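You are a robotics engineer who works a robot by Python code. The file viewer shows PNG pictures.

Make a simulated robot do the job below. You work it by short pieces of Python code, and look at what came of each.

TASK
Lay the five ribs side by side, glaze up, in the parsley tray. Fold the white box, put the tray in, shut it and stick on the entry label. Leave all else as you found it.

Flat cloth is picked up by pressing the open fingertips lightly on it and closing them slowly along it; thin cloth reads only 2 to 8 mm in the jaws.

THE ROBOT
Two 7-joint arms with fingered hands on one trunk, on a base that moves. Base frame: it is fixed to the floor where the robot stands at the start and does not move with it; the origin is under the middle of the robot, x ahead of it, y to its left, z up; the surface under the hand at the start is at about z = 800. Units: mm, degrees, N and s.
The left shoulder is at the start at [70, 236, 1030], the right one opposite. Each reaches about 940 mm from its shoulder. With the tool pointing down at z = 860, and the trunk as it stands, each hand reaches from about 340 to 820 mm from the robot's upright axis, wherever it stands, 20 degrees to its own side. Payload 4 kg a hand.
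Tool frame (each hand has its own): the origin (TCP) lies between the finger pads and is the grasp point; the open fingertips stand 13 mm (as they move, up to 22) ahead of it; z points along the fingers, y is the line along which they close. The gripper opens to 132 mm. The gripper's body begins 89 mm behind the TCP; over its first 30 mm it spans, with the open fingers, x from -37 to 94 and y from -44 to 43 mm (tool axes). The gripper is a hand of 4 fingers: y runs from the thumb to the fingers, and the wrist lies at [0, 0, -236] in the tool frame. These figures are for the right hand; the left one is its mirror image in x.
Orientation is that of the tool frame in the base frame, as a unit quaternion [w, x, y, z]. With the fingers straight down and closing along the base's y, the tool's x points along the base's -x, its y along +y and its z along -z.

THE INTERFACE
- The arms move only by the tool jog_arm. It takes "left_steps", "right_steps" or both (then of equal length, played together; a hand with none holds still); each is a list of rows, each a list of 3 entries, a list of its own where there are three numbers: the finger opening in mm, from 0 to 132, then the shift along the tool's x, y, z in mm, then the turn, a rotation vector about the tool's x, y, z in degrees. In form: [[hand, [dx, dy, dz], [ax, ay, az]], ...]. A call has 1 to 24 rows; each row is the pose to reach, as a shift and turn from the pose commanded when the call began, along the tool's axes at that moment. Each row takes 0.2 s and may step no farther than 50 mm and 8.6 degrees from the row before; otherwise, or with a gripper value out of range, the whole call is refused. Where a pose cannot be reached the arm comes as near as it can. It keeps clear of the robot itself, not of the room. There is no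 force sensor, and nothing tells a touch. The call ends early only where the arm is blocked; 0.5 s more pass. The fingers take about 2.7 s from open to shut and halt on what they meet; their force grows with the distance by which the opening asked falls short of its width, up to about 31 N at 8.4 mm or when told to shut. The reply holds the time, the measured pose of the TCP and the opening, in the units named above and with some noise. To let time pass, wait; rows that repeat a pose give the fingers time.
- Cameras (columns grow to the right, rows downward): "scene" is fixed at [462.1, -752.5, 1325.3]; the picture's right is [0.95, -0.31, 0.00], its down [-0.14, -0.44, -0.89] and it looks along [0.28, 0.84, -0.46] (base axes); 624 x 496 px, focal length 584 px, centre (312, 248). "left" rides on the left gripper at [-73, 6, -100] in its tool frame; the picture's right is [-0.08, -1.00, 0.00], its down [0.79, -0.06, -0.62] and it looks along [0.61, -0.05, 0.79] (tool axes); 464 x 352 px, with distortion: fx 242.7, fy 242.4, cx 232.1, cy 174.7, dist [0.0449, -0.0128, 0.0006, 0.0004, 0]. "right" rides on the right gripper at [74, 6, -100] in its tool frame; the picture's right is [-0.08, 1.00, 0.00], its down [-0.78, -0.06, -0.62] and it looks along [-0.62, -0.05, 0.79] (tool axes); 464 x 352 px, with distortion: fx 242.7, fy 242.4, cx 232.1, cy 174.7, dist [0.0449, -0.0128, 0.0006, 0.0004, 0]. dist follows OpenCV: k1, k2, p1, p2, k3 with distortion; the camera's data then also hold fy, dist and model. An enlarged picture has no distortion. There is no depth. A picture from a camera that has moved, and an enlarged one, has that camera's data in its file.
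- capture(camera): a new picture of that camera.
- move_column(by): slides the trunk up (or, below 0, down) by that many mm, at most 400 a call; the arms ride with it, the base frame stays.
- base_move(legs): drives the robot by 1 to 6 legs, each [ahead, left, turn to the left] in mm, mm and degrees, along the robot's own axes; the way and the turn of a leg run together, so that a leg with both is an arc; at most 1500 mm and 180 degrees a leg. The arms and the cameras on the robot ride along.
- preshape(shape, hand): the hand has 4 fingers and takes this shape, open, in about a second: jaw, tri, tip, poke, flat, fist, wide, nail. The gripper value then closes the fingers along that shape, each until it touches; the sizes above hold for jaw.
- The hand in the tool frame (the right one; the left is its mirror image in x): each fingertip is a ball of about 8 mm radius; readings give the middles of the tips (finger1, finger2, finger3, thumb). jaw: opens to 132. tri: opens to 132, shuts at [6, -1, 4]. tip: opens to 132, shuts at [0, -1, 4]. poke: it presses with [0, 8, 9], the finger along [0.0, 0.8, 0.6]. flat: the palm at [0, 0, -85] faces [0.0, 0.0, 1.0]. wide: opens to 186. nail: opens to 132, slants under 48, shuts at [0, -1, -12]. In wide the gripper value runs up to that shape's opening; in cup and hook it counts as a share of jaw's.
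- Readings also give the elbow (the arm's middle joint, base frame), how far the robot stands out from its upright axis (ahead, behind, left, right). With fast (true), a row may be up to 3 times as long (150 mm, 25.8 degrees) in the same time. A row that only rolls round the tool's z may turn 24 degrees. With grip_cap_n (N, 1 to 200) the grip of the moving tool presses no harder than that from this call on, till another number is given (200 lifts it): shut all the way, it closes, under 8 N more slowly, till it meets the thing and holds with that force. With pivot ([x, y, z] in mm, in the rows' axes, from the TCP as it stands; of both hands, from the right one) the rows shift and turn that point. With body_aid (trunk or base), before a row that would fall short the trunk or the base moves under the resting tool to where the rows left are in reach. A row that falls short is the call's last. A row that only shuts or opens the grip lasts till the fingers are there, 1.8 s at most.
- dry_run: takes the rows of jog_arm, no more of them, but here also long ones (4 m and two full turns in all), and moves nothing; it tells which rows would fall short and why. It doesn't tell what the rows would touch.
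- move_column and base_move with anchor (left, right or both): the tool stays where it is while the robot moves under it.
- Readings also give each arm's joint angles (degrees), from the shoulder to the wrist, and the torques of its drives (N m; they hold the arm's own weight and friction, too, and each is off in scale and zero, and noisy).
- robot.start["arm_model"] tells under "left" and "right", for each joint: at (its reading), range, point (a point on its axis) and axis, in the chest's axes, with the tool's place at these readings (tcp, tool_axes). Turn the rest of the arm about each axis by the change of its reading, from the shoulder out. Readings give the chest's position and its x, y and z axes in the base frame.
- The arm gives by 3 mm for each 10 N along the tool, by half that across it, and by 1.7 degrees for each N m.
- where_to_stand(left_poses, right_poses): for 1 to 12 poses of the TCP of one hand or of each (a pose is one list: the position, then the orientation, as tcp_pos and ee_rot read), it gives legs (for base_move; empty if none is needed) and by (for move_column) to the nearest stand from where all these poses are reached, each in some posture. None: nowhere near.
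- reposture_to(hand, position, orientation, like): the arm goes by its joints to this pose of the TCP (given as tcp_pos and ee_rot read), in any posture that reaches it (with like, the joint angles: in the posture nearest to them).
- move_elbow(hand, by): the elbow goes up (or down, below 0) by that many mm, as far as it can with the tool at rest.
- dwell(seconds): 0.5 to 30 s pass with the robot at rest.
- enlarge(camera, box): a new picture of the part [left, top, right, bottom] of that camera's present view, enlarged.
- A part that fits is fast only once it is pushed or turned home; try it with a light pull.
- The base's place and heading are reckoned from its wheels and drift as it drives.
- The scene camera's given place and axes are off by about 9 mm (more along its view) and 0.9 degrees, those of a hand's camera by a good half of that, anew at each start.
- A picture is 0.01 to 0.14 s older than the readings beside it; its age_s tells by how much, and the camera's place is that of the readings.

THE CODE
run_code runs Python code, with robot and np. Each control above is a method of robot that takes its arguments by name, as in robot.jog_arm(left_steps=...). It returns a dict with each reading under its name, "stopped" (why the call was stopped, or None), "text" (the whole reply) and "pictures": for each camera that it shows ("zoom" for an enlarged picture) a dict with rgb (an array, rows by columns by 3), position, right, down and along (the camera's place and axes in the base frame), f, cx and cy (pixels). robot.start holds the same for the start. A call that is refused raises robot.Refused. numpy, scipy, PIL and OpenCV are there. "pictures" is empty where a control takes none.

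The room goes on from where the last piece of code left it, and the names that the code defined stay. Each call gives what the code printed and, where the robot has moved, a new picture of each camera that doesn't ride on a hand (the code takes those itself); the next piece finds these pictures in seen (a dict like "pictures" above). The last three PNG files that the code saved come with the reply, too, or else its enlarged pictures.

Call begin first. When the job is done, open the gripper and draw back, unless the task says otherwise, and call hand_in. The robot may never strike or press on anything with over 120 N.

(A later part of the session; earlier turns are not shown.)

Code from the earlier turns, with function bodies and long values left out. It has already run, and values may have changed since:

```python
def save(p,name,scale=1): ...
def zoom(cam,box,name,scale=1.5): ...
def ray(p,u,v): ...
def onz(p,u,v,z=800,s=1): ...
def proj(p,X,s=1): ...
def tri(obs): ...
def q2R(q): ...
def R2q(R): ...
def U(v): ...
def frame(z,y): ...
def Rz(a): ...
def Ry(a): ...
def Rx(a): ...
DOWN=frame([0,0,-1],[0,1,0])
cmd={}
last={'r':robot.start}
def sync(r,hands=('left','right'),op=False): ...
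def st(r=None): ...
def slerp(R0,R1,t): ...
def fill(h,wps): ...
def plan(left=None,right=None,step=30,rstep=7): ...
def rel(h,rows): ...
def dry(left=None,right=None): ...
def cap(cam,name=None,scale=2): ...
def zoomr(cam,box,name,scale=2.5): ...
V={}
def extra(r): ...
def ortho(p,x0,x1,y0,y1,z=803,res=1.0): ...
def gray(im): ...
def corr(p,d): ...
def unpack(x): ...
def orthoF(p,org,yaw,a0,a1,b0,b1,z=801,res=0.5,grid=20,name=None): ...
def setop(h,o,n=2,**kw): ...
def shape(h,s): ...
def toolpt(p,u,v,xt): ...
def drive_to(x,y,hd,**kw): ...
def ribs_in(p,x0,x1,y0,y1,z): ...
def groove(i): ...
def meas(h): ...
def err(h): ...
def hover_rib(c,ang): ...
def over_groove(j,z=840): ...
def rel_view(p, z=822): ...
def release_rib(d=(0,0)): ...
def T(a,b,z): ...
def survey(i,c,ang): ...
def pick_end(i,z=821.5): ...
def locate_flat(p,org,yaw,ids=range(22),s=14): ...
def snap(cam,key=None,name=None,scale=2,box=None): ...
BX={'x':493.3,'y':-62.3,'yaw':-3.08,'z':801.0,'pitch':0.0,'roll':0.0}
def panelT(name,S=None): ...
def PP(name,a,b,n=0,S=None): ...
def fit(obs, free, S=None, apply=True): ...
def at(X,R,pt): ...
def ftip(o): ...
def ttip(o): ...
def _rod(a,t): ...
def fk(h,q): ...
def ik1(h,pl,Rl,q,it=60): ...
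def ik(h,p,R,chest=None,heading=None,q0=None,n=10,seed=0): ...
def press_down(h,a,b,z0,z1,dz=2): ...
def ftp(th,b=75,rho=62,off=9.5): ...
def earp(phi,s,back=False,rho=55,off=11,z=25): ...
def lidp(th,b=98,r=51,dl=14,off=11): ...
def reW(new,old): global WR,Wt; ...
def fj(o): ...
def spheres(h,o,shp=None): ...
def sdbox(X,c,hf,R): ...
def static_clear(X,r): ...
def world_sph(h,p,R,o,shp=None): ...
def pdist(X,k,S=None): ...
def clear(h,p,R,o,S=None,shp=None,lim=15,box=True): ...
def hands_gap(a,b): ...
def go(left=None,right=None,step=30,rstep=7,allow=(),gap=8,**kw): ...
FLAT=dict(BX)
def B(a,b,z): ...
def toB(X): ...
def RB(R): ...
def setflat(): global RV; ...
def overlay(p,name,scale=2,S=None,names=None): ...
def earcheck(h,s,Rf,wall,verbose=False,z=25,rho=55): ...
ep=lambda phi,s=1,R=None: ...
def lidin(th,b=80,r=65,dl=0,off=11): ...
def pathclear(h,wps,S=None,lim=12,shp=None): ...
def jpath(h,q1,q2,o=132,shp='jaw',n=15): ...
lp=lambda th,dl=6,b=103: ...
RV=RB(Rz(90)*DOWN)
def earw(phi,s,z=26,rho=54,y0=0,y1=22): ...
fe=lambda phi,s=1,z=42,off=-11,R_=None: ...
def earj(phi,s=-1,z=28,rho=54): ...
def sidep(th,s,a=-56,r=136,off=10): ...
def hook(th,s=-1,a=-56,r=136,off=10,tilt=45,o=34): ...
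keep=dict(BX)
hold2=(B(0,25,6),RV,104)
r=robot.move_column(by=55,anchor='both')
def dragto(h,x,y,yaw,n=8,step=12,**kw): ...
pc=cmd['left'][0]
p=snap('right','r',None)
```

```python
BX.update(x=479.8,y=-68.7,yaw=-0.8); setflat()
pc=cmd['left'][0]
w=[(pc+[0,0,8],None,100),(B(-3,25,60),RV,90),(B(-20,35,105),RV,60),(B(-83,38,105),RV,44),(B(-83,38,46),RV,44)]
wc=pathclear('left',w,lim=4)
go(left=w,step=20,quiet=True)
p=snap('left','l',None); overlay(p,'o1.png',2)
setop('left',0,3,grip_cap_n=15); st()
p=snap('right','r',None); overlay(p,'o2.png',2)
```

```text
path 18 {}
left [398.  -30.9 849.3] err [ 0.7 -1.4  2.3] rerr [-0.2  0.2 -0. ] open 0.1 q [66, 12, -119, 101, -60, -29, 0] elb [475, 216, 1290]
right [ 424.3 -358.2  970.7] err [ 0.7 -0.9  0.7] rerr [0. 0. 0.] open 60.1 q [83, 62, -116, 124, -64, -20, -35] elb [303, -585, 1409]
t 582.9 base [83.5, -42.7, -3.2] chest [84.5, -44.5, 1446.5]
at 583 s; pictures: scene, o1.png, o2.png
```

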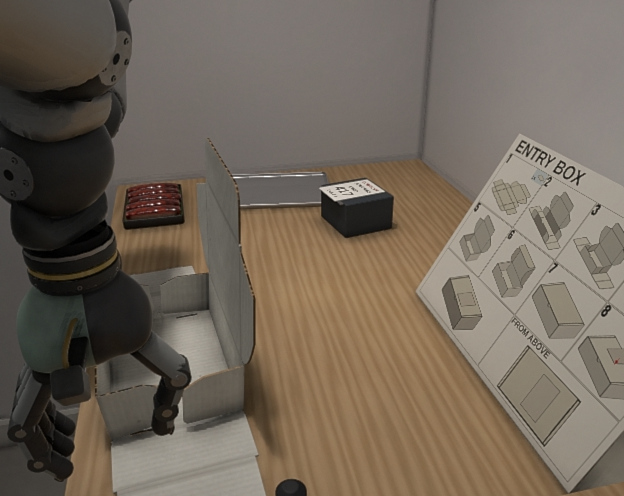

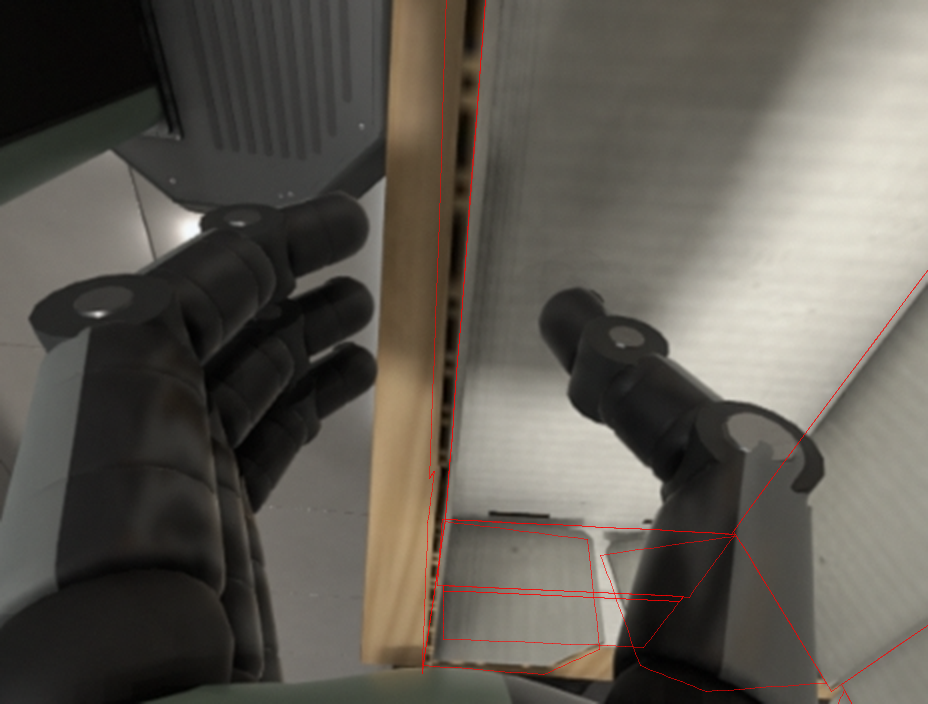

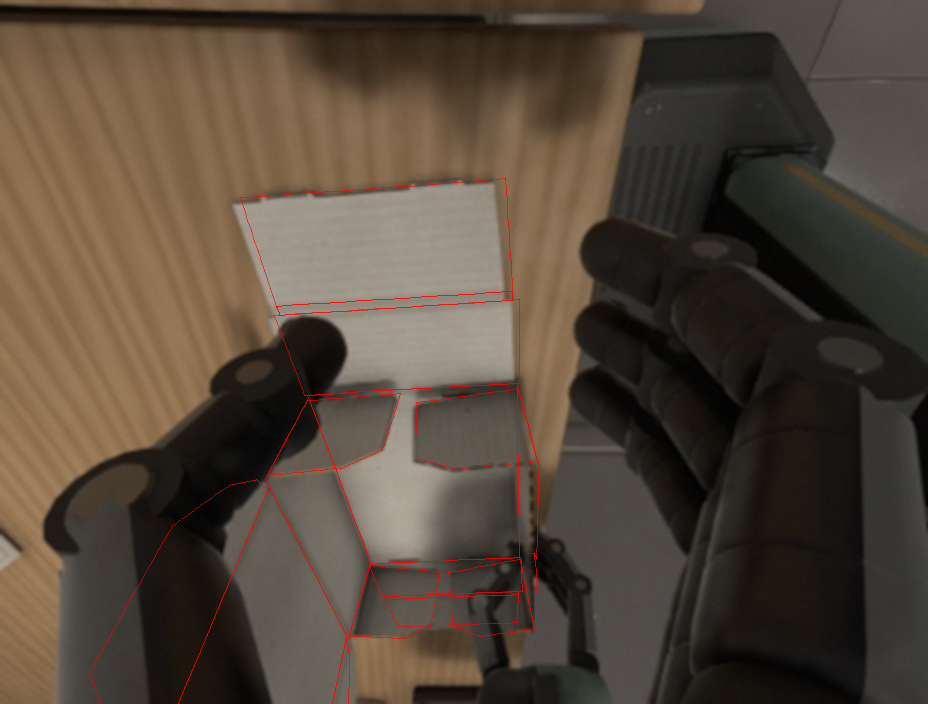

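```python
BX.update(x=482,y=-68.7,yaw=-0.2); setflat()
dragto('left',479,-55,-26,n=10)
p=snap('scene','s',None); overlay(p,'o2.png',2)
p=snap('right','r',None); overlay(p,'o3.png',2)
```

```text
left [420.6  17.2 848.6] err [0.8 0.1 1.6] rerr [ 0.   0.  -0.1] open 0.1 q [72, 16, -126, 104, -52, -26, -30] elb [489, 246, 1324]
right [ 424.5 -358.1  970.7] err [ 0.9 -0.8  0.7] rerr [0. 0. 0.] open 60.1 q [83, 62, -116, 124, -64, -20, -35] elb [304, -585, 1408]
t 585.3 base [83.5, -42.6, -3.2] chest [84.8, -44.0, 1446.5]
at 585 s; pictures: scene, o2.png, o3.png
```

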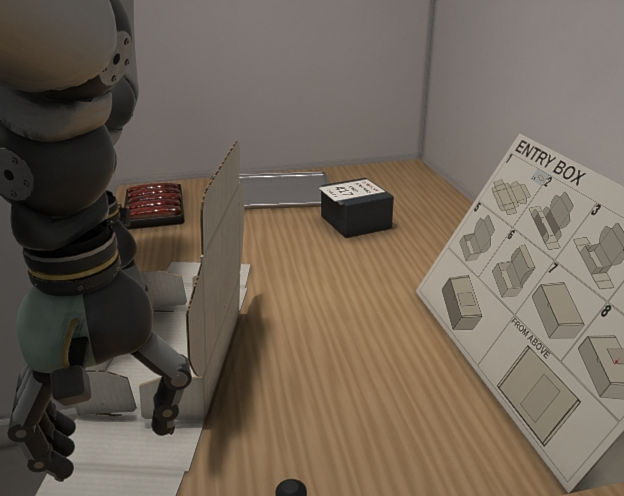

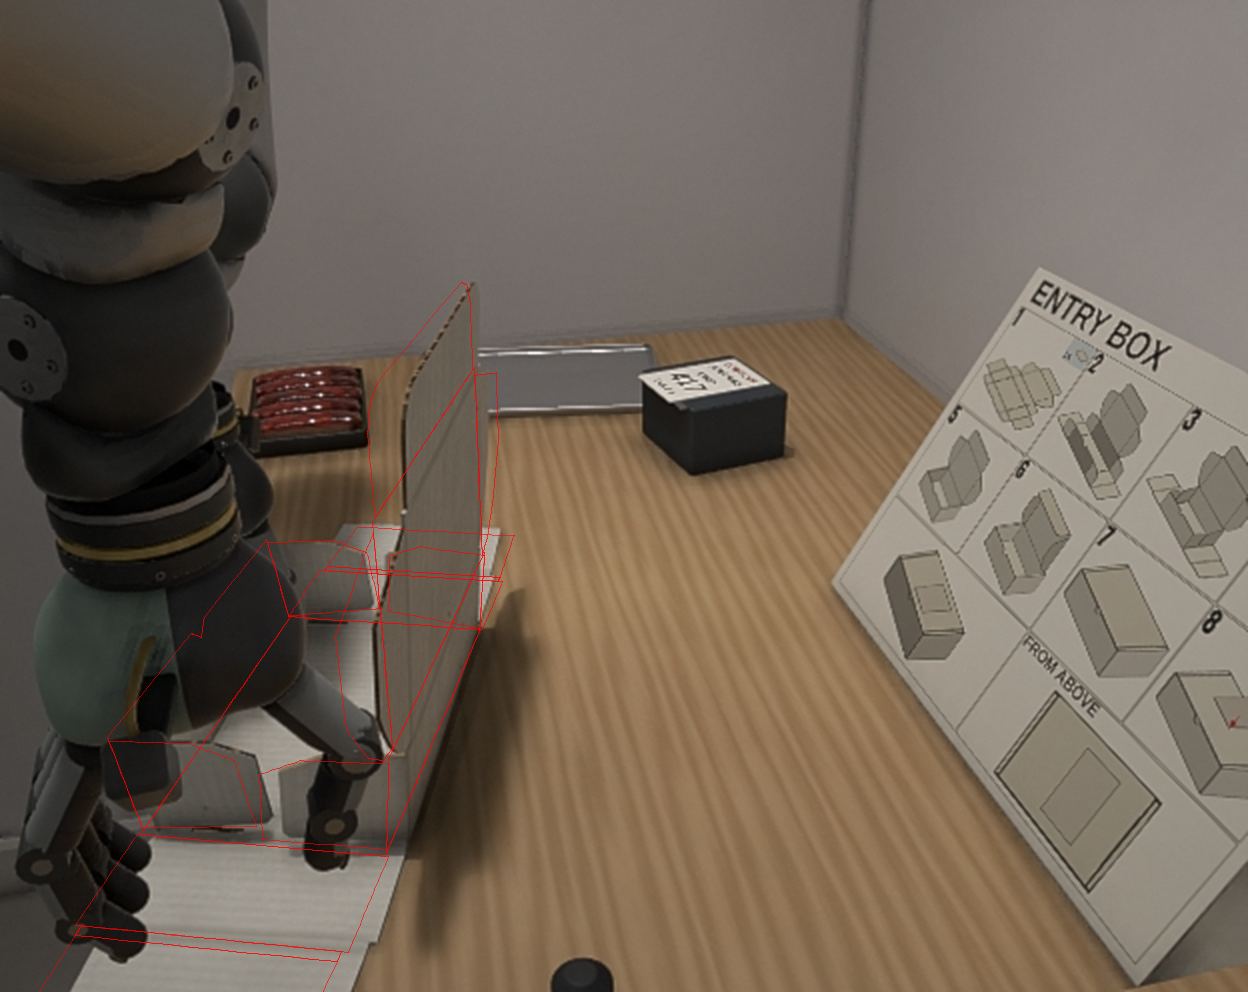

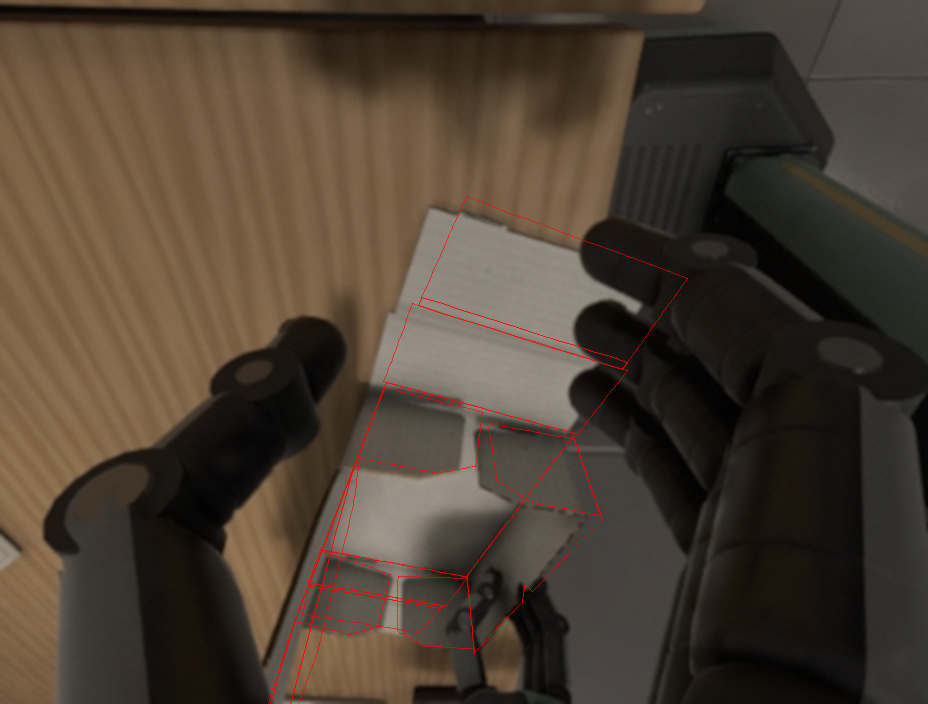

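```python
dragto('left',468,-55,-28,n=2,quiet=True)
setop('left',44,3)
BX.update(x=476,y=-53,yaw=-24.5); setflat()
q=hook(0,r=215,off=-50)
w=[(cmd['right'][0]+[-40,10,-20],RB(Rx(10)*Rz(50)*DOWN),50),(q[0]+[10,10,50],RB(Rx(35)*Rz(15)*DOWN),40),q]
wc=pathclear('right',w,lim=15)
go(right=w)
p=snap('right','r',None); overlay(p,'o1.png',2)
p=snap('scene','s',None); overlay(p,'o2.png',2)
p=snap('left','l',None); overlay(p,'o3.png',2)
```

```text
path 21 {}
left [411.1  19.8 848.1] err [-0.3  0.7  1.1] rerr [0.  0.  0.2] open 44.0 q [72, 16, -127, 104, -52, -27, -31] elb [486, 246, 1324]
right [ 291.3 -324.8  873.5] err [ 0.2 -1.   0.4] rerr [-0.1  0.2 -0.2] open 33.8 q [40, 78, -123, 109, 14, 12, 28] elb [167, -620, 1370]
t 592.6 base [83.5, -42.7, -3.2] chest [83.9, -43.9, 1451.1]
at 593 s; pictures: scene, o1.png, o2.png, o3.png
```

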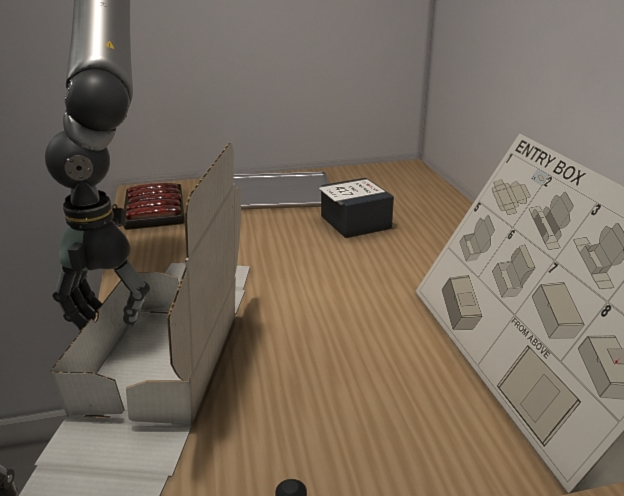

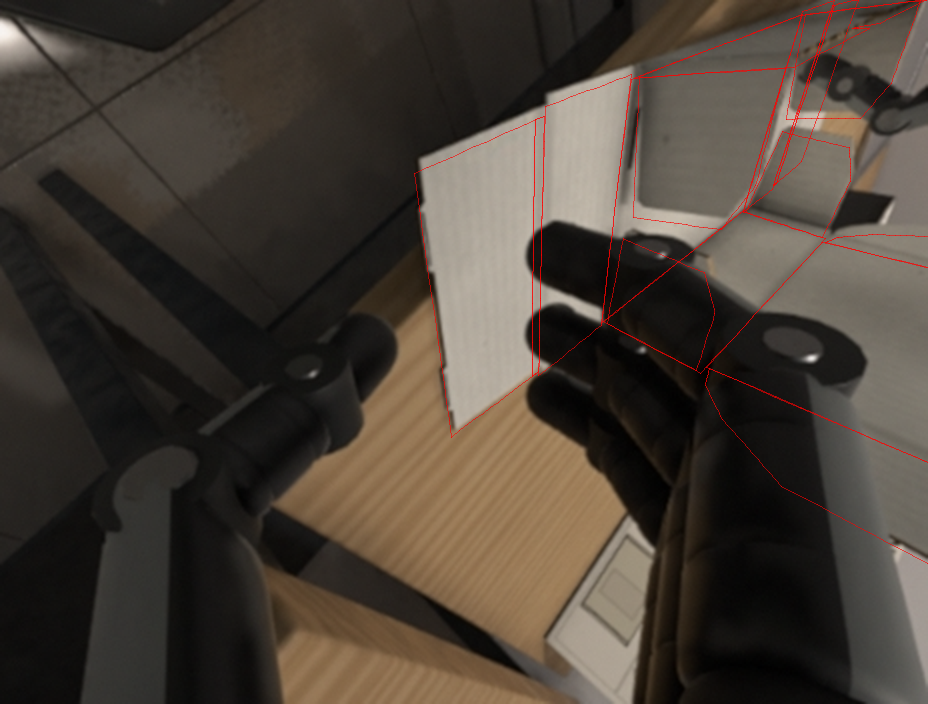

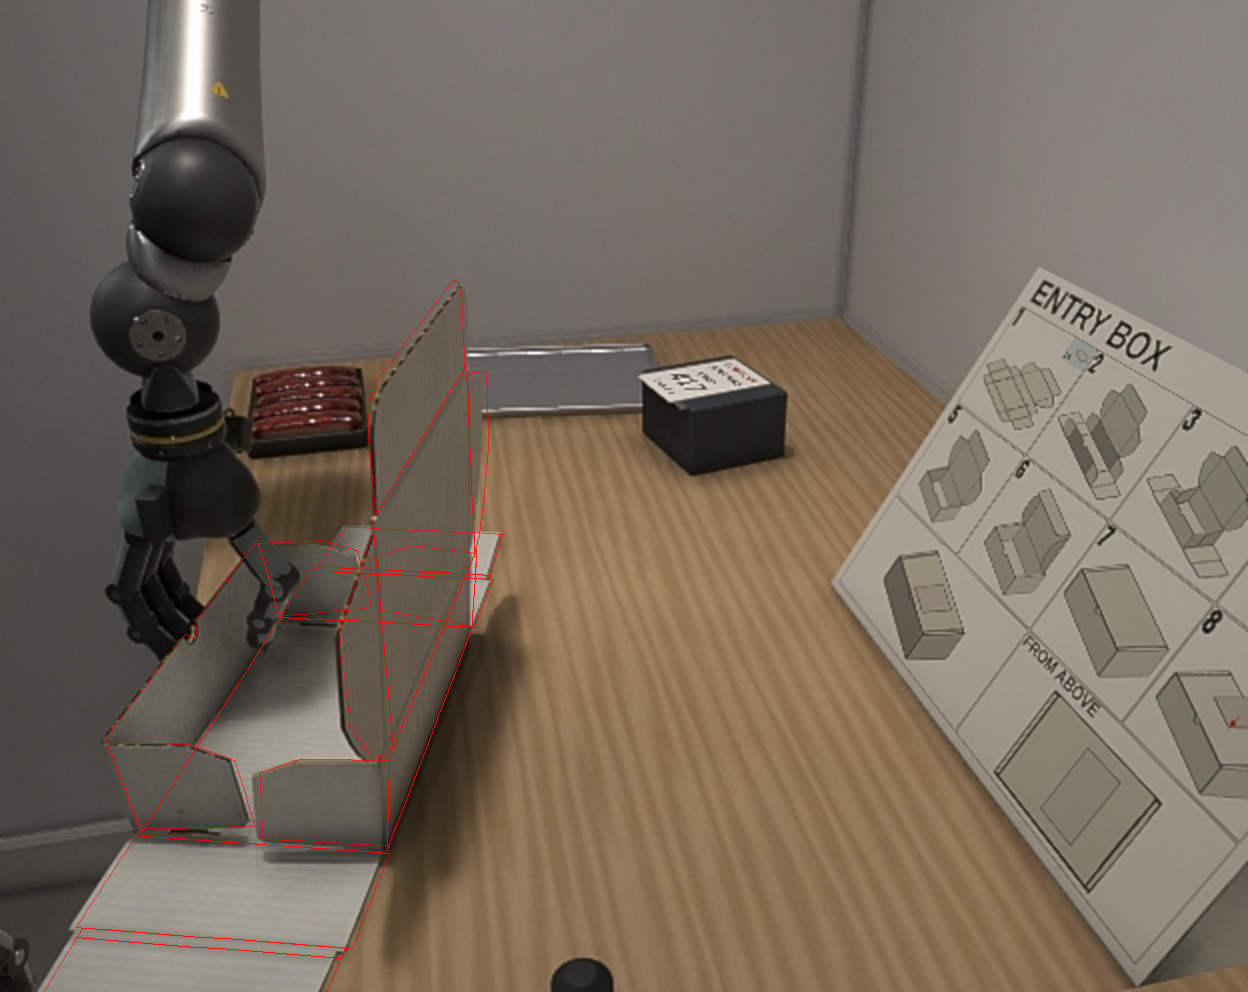

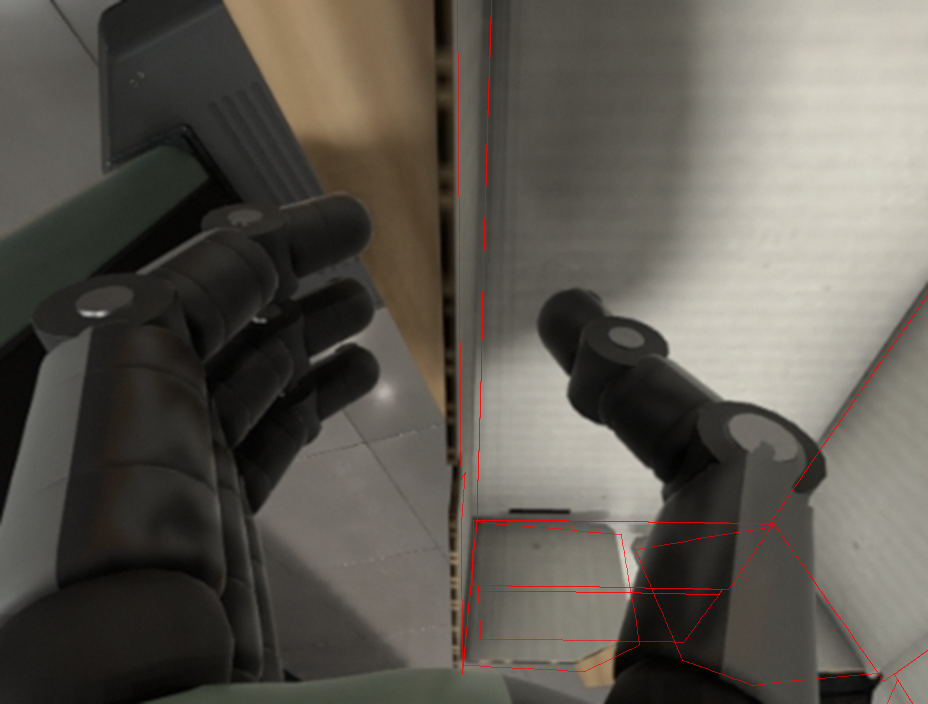

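```python
pr,ps=V['r'],V['s']
fit([(pr,2,'innerR',-74,-276,419,159),(pr,2,'innerR',74,-276,455,431),(pr,2,'sideR',-81,-197,547,94),(ps,2,'base',-79,-124,134,838),(ps,2,'sideR',81,-197,343,953),(ps,2,'sideR',-81,-197,70,930),(ps,2,'innerL',74,276,499,533)],['x','y','yaw'])
setflat()
w=[(cmd['left'][0]+[0,0,60],RV,50),(B(-20,25,105),RV,90),(B(0,20,95),RV,104),(B(0,20,20),RV,104)]
wc=pathclear('left',w,lim=4)
go(left=w,step=20,quiet=True); go(left=[(B(0,20,5),RV,104)],step=6,quiet=True)
w=[hook(0,r=185,off=-10),hook(0,r=172,off=17),hook(0,r=138,off=17)]
wc=pathclear('right',w,lim=12)
go(right=w,step=15)
p=snap('right','r',None); overlay(p,'o1.png',2)
```

```text
{'x': 472.6, 'y': -50.9, 'yaw': -24.7} res [-2.5  0.2 -2.  -0.1 -0.3  0.3 -0.4 -1.6  0.9 -2.6 -0.4 -2.1  0.5  0.4]
path 16 {}
path 9 {'innerR': (-1, 't2', 8)}
left [482.2 -32.6 816.1] err [ 1.2  0.1 10.1] rerr [ 0.1  0.2 -0.2] open 103.0 q [68, 7, -124, 82, -51, -16, -36] elb [482, 189, 1306]
right [ 318.9 -253.6  807.5] err [ 0.  -2.5  1.4] rerr [-0.3  0.2 -0.1] open 33.8 q [35, 61, -121, 99, 19, 4, 33] elb [218, -577, 1284]
t 598.7 base [83.5, -42.6, -3.2] chest [82.5, -42.9, 1450.5]
at 599 s; pictures: scene, o1.png
```

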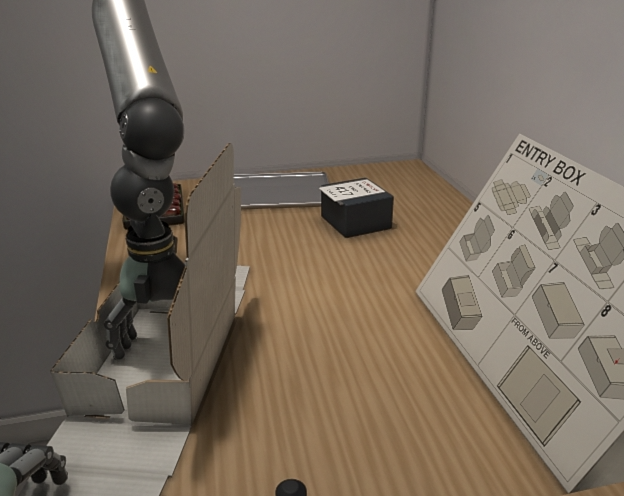

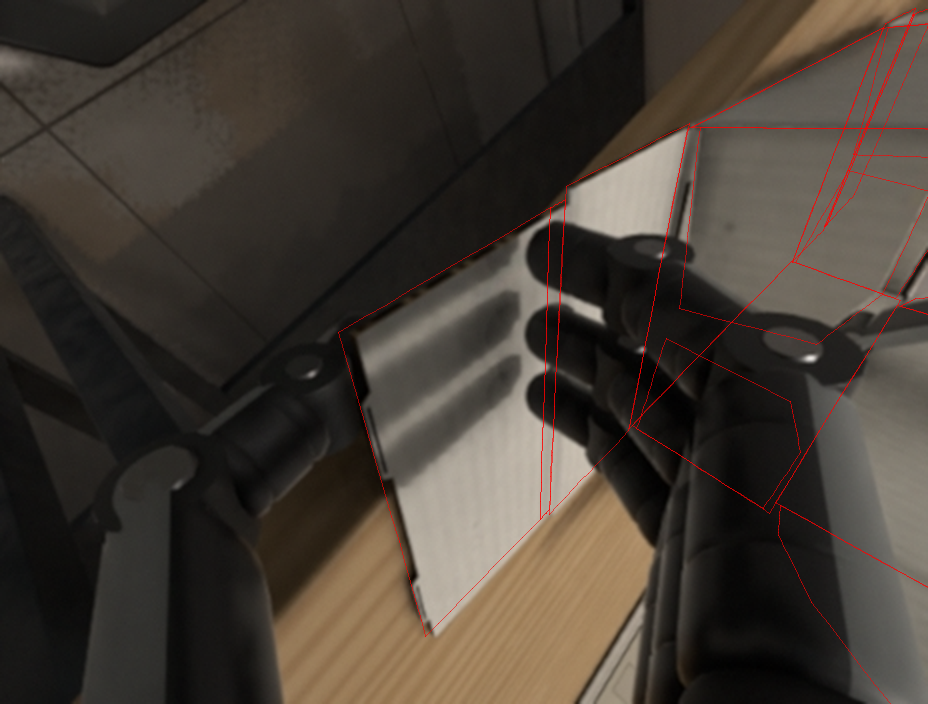

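```python
go(right=[hook(0,r=135,off=12),hook(8,r=133),hook(18,r=131,a=-52),hook(28,r=130,a=-45),hook(38,r=130,a=-35,tilt=43),hook(50,r=130,a=-25,tilt=40)],step=14)
p=snap('right','r',None); overlay(p,'o1.png',2,S=dict(BX,sideR=44,spineR=7,innerR=7))
p=snap('scene','s',None); overlay(p,'o2.png',2,S=dict(BX,sideR=44,spineR=7,innerR=7))
```

```text
left [482.7 -32.9 816.2] err [ 1.7 -0.2 10.2] rerr [-0.1  0.4 -0.2] open 103.3 q [68, 7, -124, 82, -51, -16, -36] elb [482, 193, 1306]
right [ 366.9 -220.6  915.7] err [-0.5 -0.7  0.9] rerr [-0.1 -0.1 -0.3] open 34.3 q [50, 70, -117, 122, 0, -13, 38] elb [223, -603, 1345]
t 602.3 base [83.5, -42.7, -3.2] chest [82.7, -43.4, 1450.9]
at 602 s; pictures: scene, o1.png, o2.png
```

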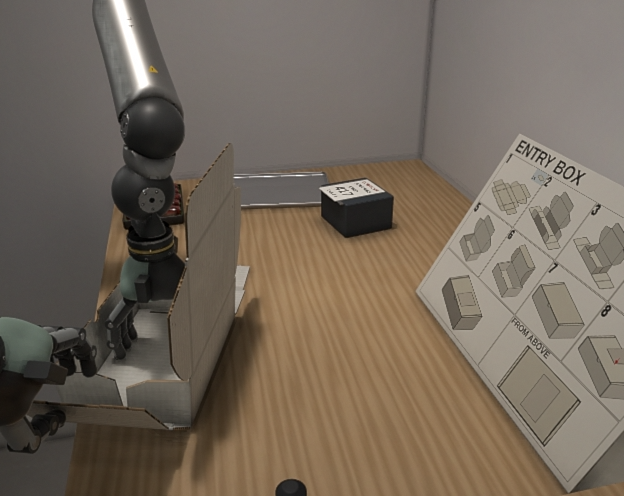

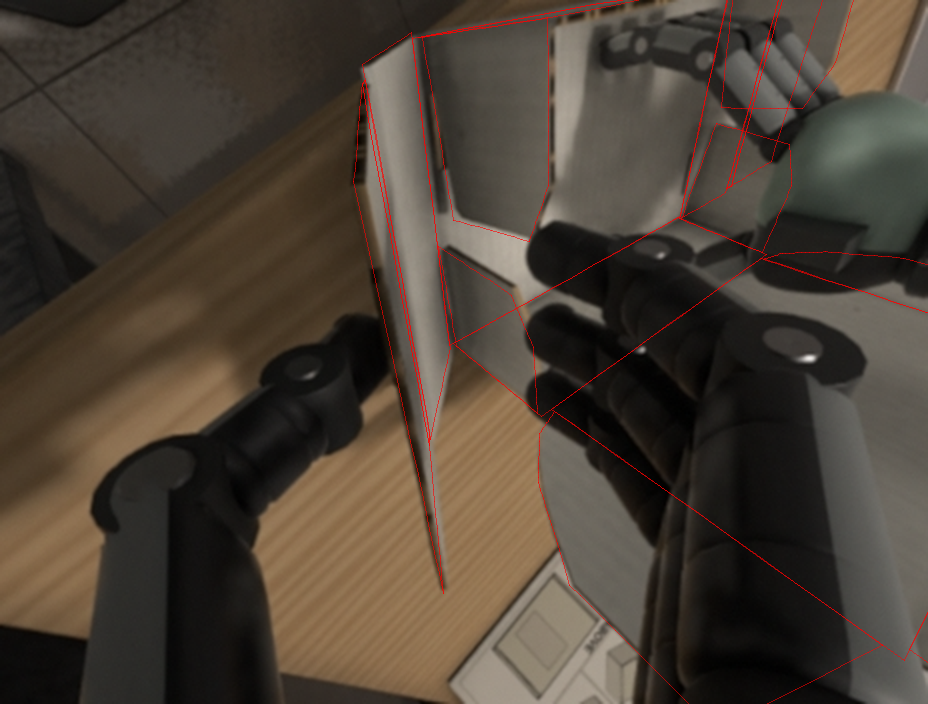

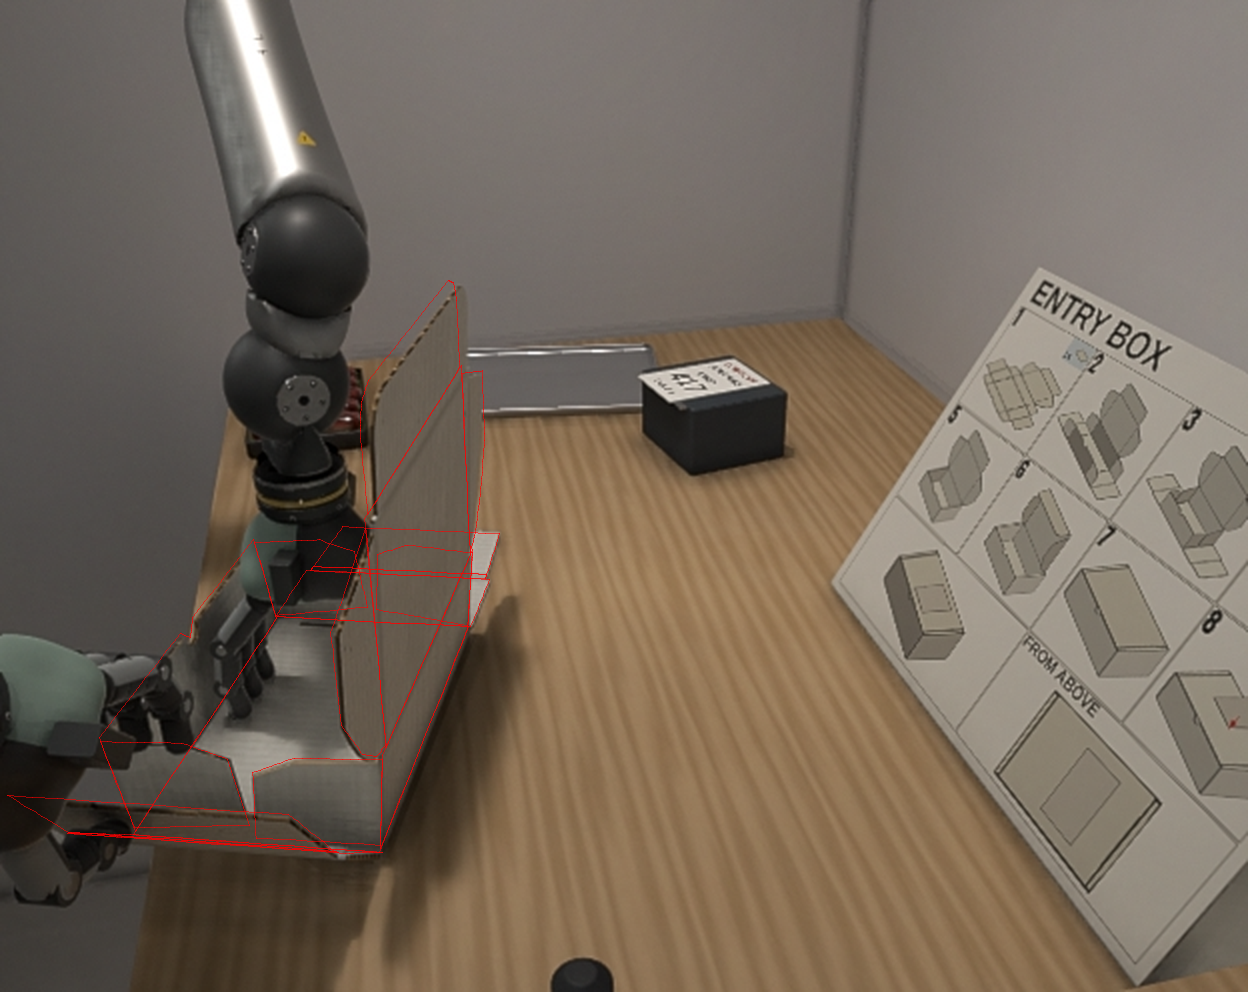

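```python
go(right=[hook(62,r=130,a=-15,tilt=36),hook(74,r=130,a=-8,tilt=32),hook(86,r=130,a=-5,tilt=28),hook(97,r=130,a=-5,tilt=25)],step=12)
S=dict(BX,sideR=90,spineR=8,innerR=8)
p=snap('right','r',None); overlay(p,'o1.png',2,S=S)
p=snap('scene','s',None); overlay(p,'o2.png',2,S=S)
p=snap('left','l',None); overlay(p,'o3.png',2,S=S)
```

```text
left [483.1 -33.  815.5] err [ 2.1 -0.3  9.5] rerr [ 0.2  0.1 -0.2] open 103.9 q [68, 7, -124, 82, -51, -16, -36] elb [481, 190, 1307]
right [ 428.9 -136.6  948.1] err [ 0.9 -0.8  1.5] rerr [-0.  -0.  -0.2] open 34.3 q [64, 47, -110, 124, -35, -33, 76] elb [352, -530, 1331]
t 605.2 base [83.5, -42.6, -3.2] chest [84.6, -43.2, 1449.3]
at 605 s; pictures: scene, o1.png, o2.png, o3.png
```

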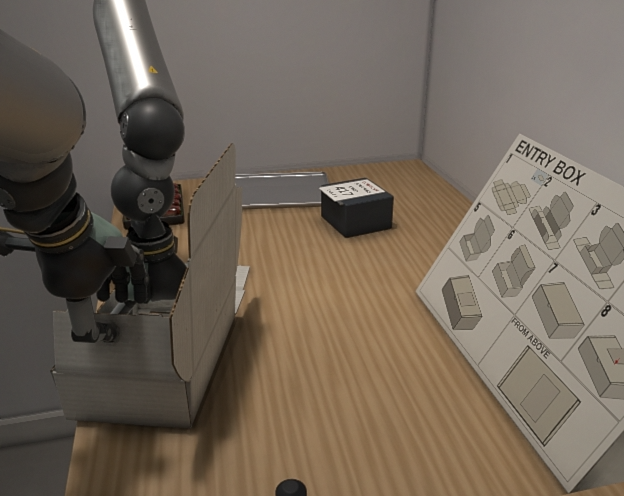

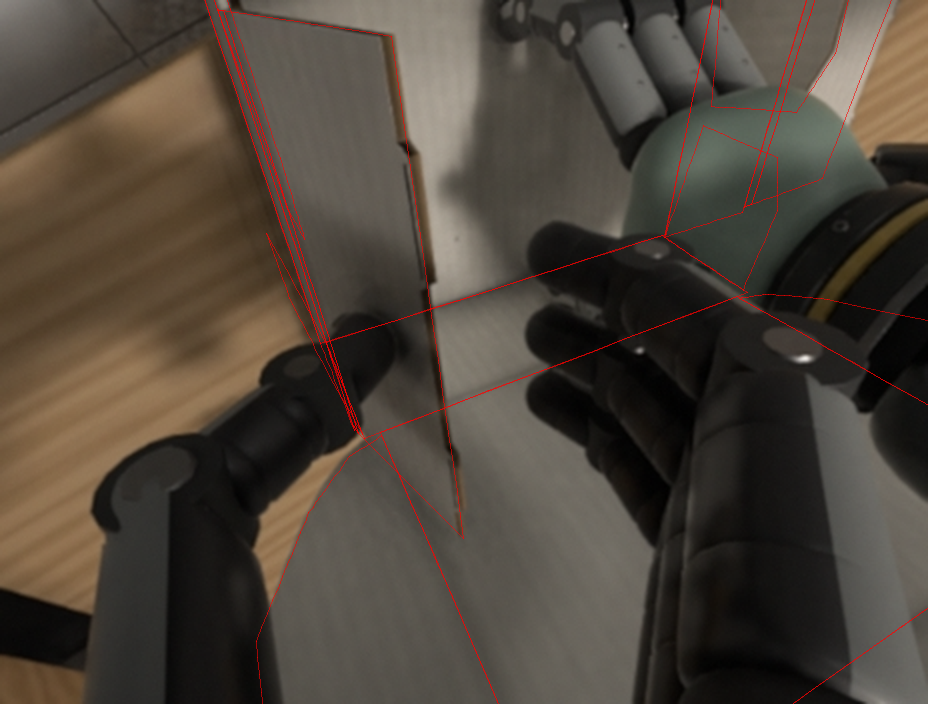

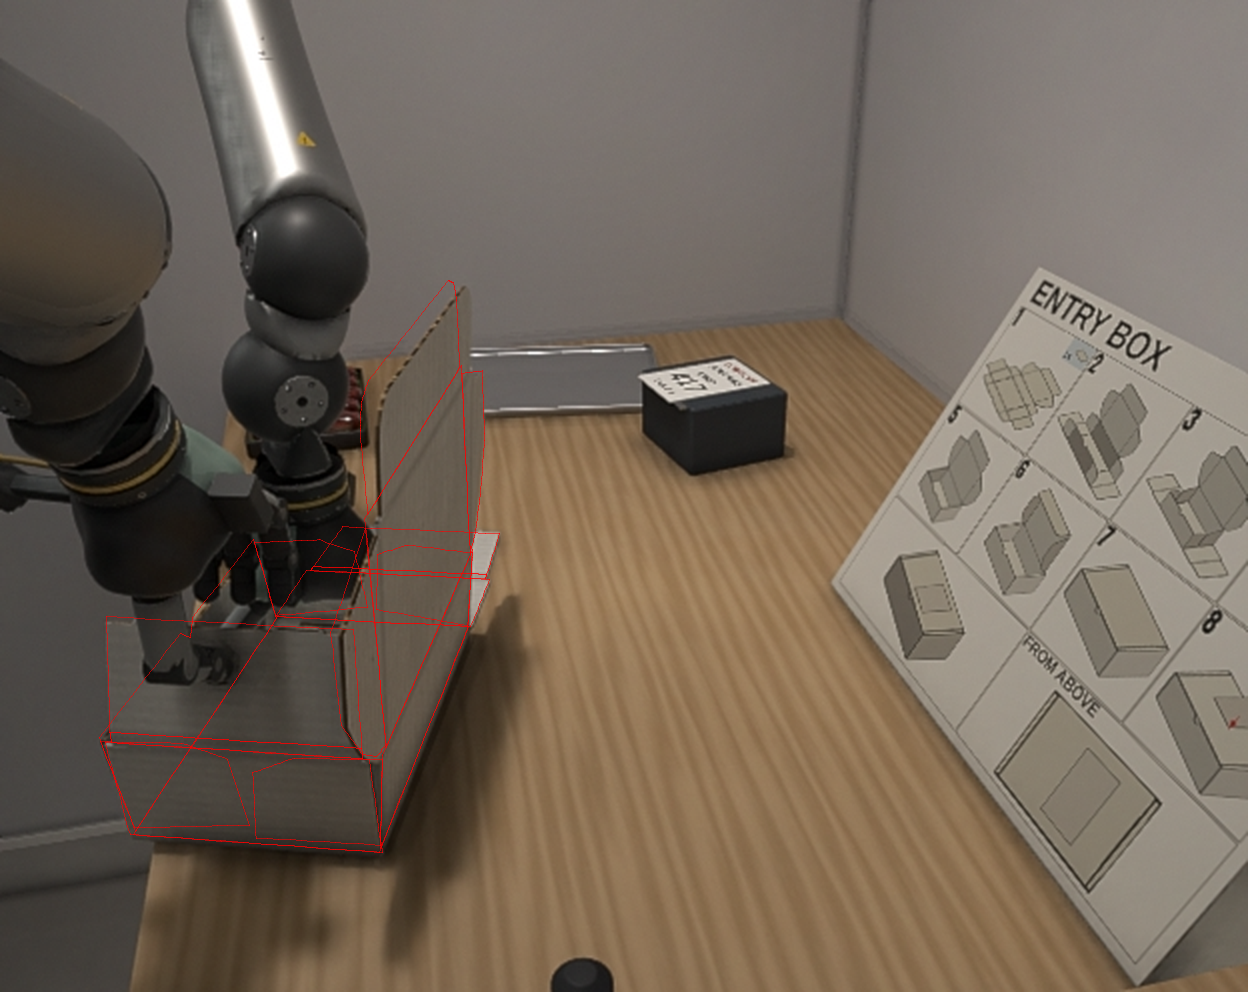

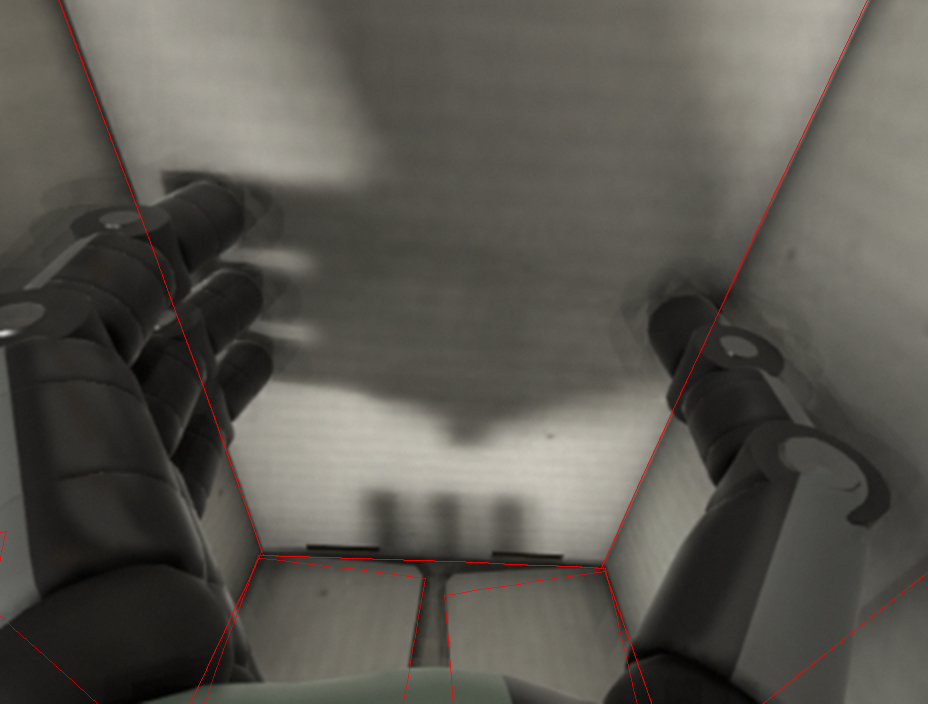

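```python
r=robot.dwell(seconds=1.0)
go(right=[hook(84,r=130,a=-5,tilt=25),hook(70,r=130,a=-5,tilt=25),hook(56,r=130,a=-5,tilt=28),hook(42,r=132,a=-5,tilt=30)],step=20,quiet=True)
r=robot.dwell(seconds=1.0)
p=snap('scene','s',None); overlay(p,'o2.png',2,S=dict(BX,sideR=56))
p=snap('right','r',None); overlay(p,'o1.png',2,S=dict(BX,sideR=56))
```

```text
at 609 s; pictures: scene, o2.png, o1.png
```

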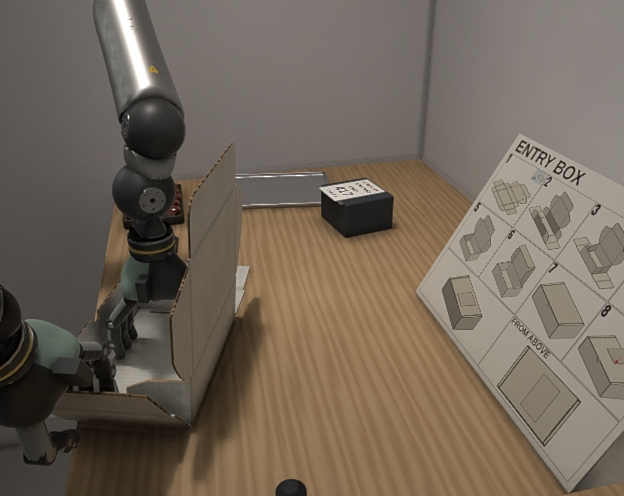

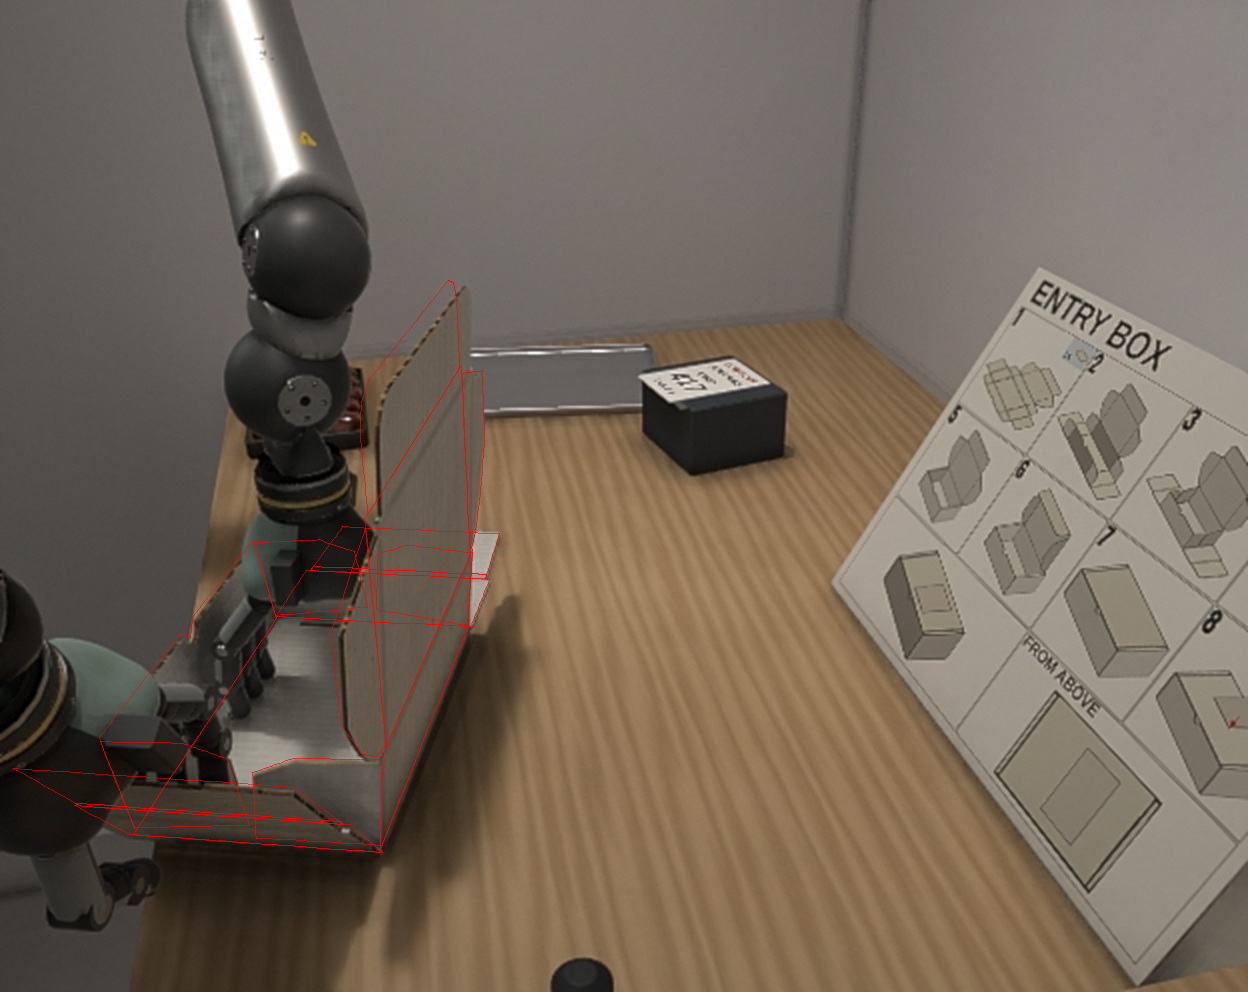

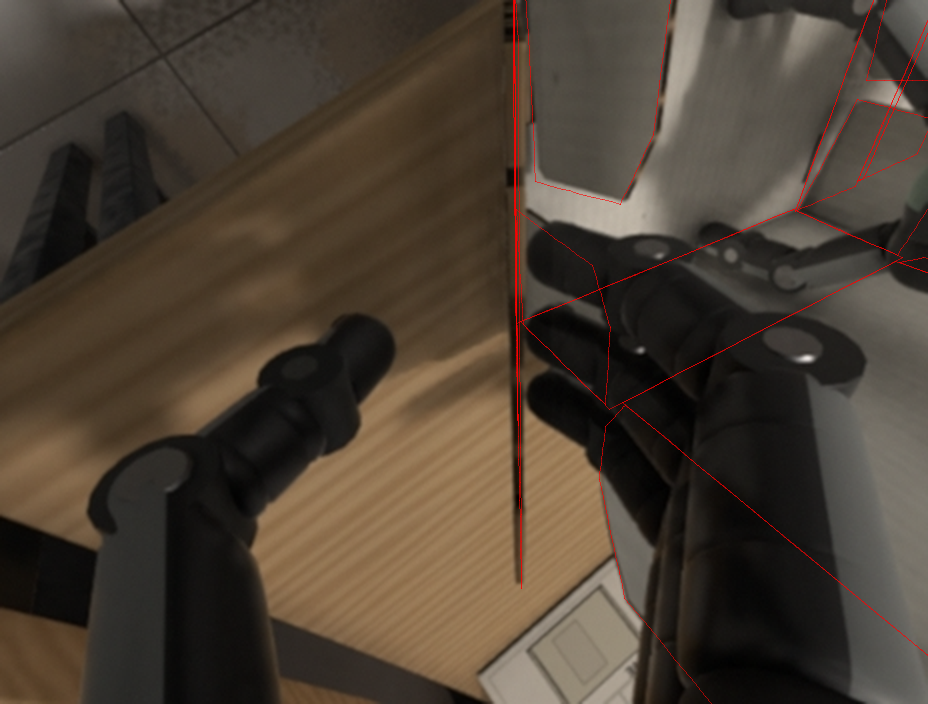

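```python
BX.update(sideR=56,back=81.3)
def two(F,T,s,a=0):
    # fingertip centre F=(u,z), thumb centre T=(u,z) -> pose
    d=np.hypot(T[0]-F[0],T[1]-F[1]); tau=np.degrees(np.arctan2(F[1]-T[1],T[0]-F[0])); o=max(d-17,0)
    R_=RB(Rx(tau)*DOWN) if s<0 else RB(Rx(-tau)*Rz(180)*DOWN)
    return (at(B(a,s*F[0],F[1]),R_,ftip(o)),R_,o)
def Fpt(psi,r=52,off=10):
    p1=np.radians(min(psi*0.6,90)); t=np.radians(psi); H=(124-7*np.sin(p1),73.5+7*np.cos(p1))
    return (H[0]-r*np.sin(t)+off*np.cos(t),H[1]+r*np.cos(t)+off*np.sin(t))
def free(F,s,tau=25,o=60): return two(F,(F[0]+(o+17)*np.cos(np.radians(tau)),F[1]-(o+17)*np.sin(np.radians(tau))),s)
def roll(psi,s,uT=134.5):
    F=Fpt(psi)
    if psi<=85: return free(F,s)
    return two(F,(uT,np.interp(psi,[90,105,120,135,150,165,180],[50,46,40,35,30,26,23])),s)
def sideF(th,r=130,off=10): t=np.radians(th); return (124+r*np.cos(t)+off*np.sin(t),0.5+r*np.sin(t)-off*np.cos(t))
hold=(B(0,40,5),RV,104)
for th in (45,56,70,90):
    q=free(sideF(th),-1); print('th',th,clear('right',*q,S=dict(BX,sideR=max(th,56)),lim=12),hands_gap(hold,q),[x[:2] for x in ik('right',q[0],q[1],q0=last['r']['right_joint angles'],n=1)])
for psi in (0,30,60,80,95,105,120,135,150,165,180):
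    q=roll(psi,-1); p1=min(psi*0.6,90); S=dict(BX,sideR=90,spineR=p1,innerR=psi-p1,bearR=90,fearR=90)
    print(psi,round(q[2],1),clear('right',*q,S=S,lim=12),hands_gap(hold,q),[x[:2] for x in ik('right',q[0],q[1],q0=last['r']['right_joint angles'],n=1)])
```

```text
th 45 {'innerR': (2, 'f1')} (174, 'body', 'f2') [([29, 71, -87, 117, -22, -20, 40], 27)]
th 56 {'innerR': (-10, 'f2')} (155, 'body', 'f2') [([32, 70, -87, 120, -25, -23, 43], 24)]
th 70 {'innerR': (-9, 'f2')} (129, 'body', 'f2') [([36, 68, -88, 123, -29, -26, 49], 21)]
th 90 {'innerR': (-8, 'f2')} (88, 'body', 'f2') [([41, 61, -89, 123, -34, -30, 56], 21)]
0 60.0 {'innerR': (-8, 'f2')} (89, 'body', 'f2') [([41, 62, -89, 123, -35, -30, 56], 21)]
30 60.0 {'innerR': (-1, 'fT')} (60, 'body', 'f2') [([43, 56, -90, 121, -37, -32, 60], 23)]
60 60.0 {'innerR': (-1, 'fT')} (32, 'body', 'f2') [([43, 51, -90, 117, -36, -33, 60], 27)]
80 60.0 {'fearR': (10, 'tT'), 'bearR': (12, 'tT'), 'sideR': (5, 'tT'), 'spineR': (8, 'tT'), 'innerR': (-1, 'fT')} (20, 'body', 'f2') [([41, 49, -90, 114, -35, -33, 58], 30)]
95 60.0 {'fearR': (5, 'tT'), 'bearR': (7, 'tT'), 'sideR': (0, 'tT'), 'innerR': (-1, 'fT')} (20, 'body', 'f2') [([38, 48, -89, 111, -31, -32, 54], 33)]
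105 57.6 {'fearR': (5, 'tT'), 'bearR': (7, 'tT'), 'sideR': (0, 'tT'), 'innerR': (-1, 'fT')} (19, 'body', 'f1') [([42, 44, -92, 109, -38, -35, 61], 35)]
120 52.6 {'fearR': (5, 'tT'), 'bearR': (6, 'tT'), 'sideR': (0, 'tT'), 'innerR': (-1, 'fT')} (17, 'body', 'f1') [([47, 39, -96, 106, -46, -37, 69], 38)]
135 45.0 {'fearR': (4, 'tT'), 'bearR': (5, 'tT'), 'sideR': (0, 'tT'), 'innerR': (-1, 'fT')} (22, 'body', 'f1') [([53, 33, -102, 103, -52, -36, 79], 32)]
150 35.3 {'fearR': (4, 'tT'), 'bearR': (5, 'tT'), 'sideR': (0, 'tT'), 'innerR': (-1, 'fT')} (29, 'body', 'f0') [([57, 27, -107, 99, -57, -34, 87], 27)]
165 23.6 {'fearR': (3, 'tT'), 'bearR': (4, 'tT'), 'sideR': (-1, 'tT'), 'innerR': (-1, 'fT')} (34, 'body', 'body') [([59, 23, -111, 96, -59, -31, 91], 25)]
180 10.5 {'fearR': (3, 'tT'), 'bearR': (4, 'tT'), 'sideR': (-1, 'tT'), 'innerR': (-1, 'fT')} (34, 'body', 'body') [([61, 21, -113, 94, -61, -29, 94], 23)]
at 609 s; pictures: none, as the robot has not moved
```

```python
pc=cmd['right'][0]; up=RB(Rx(0)).apply([0,-np.cos(np.radians(60)),np.sin(np.radians(60))])
q0_=free((250,150),-1); q1_=free((238,100),-1)
w=[(pc+up*55,None,40),q0_,q1_]
wc=pathclear('right',w,lim=5)
go(left=[(B(0,20,22),RV,104),(B(0,40,22),RV,104),(B(0,40,14),RV,104),(B(0,40,3),RV,104)],step=10,quiet=True)
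go(right=w,step=20,quiet=True,grip_cap_n=25)
go(right=[free(sideF(t),-1) for t in (48,58,68,78,88)]+[roll(p_,-1) for p_ in (10,25,40)],step=12)
S=dict(BX,sideR=90,spineR=28,innerR=17)
p=snap('right','r',None); overlay(p,'o1.png',2,S=S)
p=snap('scene','s',None); overlay(p,'o2.png',2,S=S)
```

```text
path 12 {'innerR': (3, 'fT', 0)}
left [491.9 -15.7 815.6] err [ 2.6 -1.1 11.6] rerr [ 0.2  0.3 -0.4] open 104.1 q [69, 10, -124, 82, -50, -16, -38] elb [481, 204, 1310]
right [ 416.8 -172.5  917. ] err [-0.9 -2.3  1.4] rerr [-0.  0. -0.] open 59.0 q [61, 52, -112, 121, -28, -31, 66] elb [322, -547, 1325]
t 618.0 base [83.5, -42.7, -3.2] chest [82.1, -45.0, 1453.7]
at 618 s; pictures: scene, o1.png, o2.png
```

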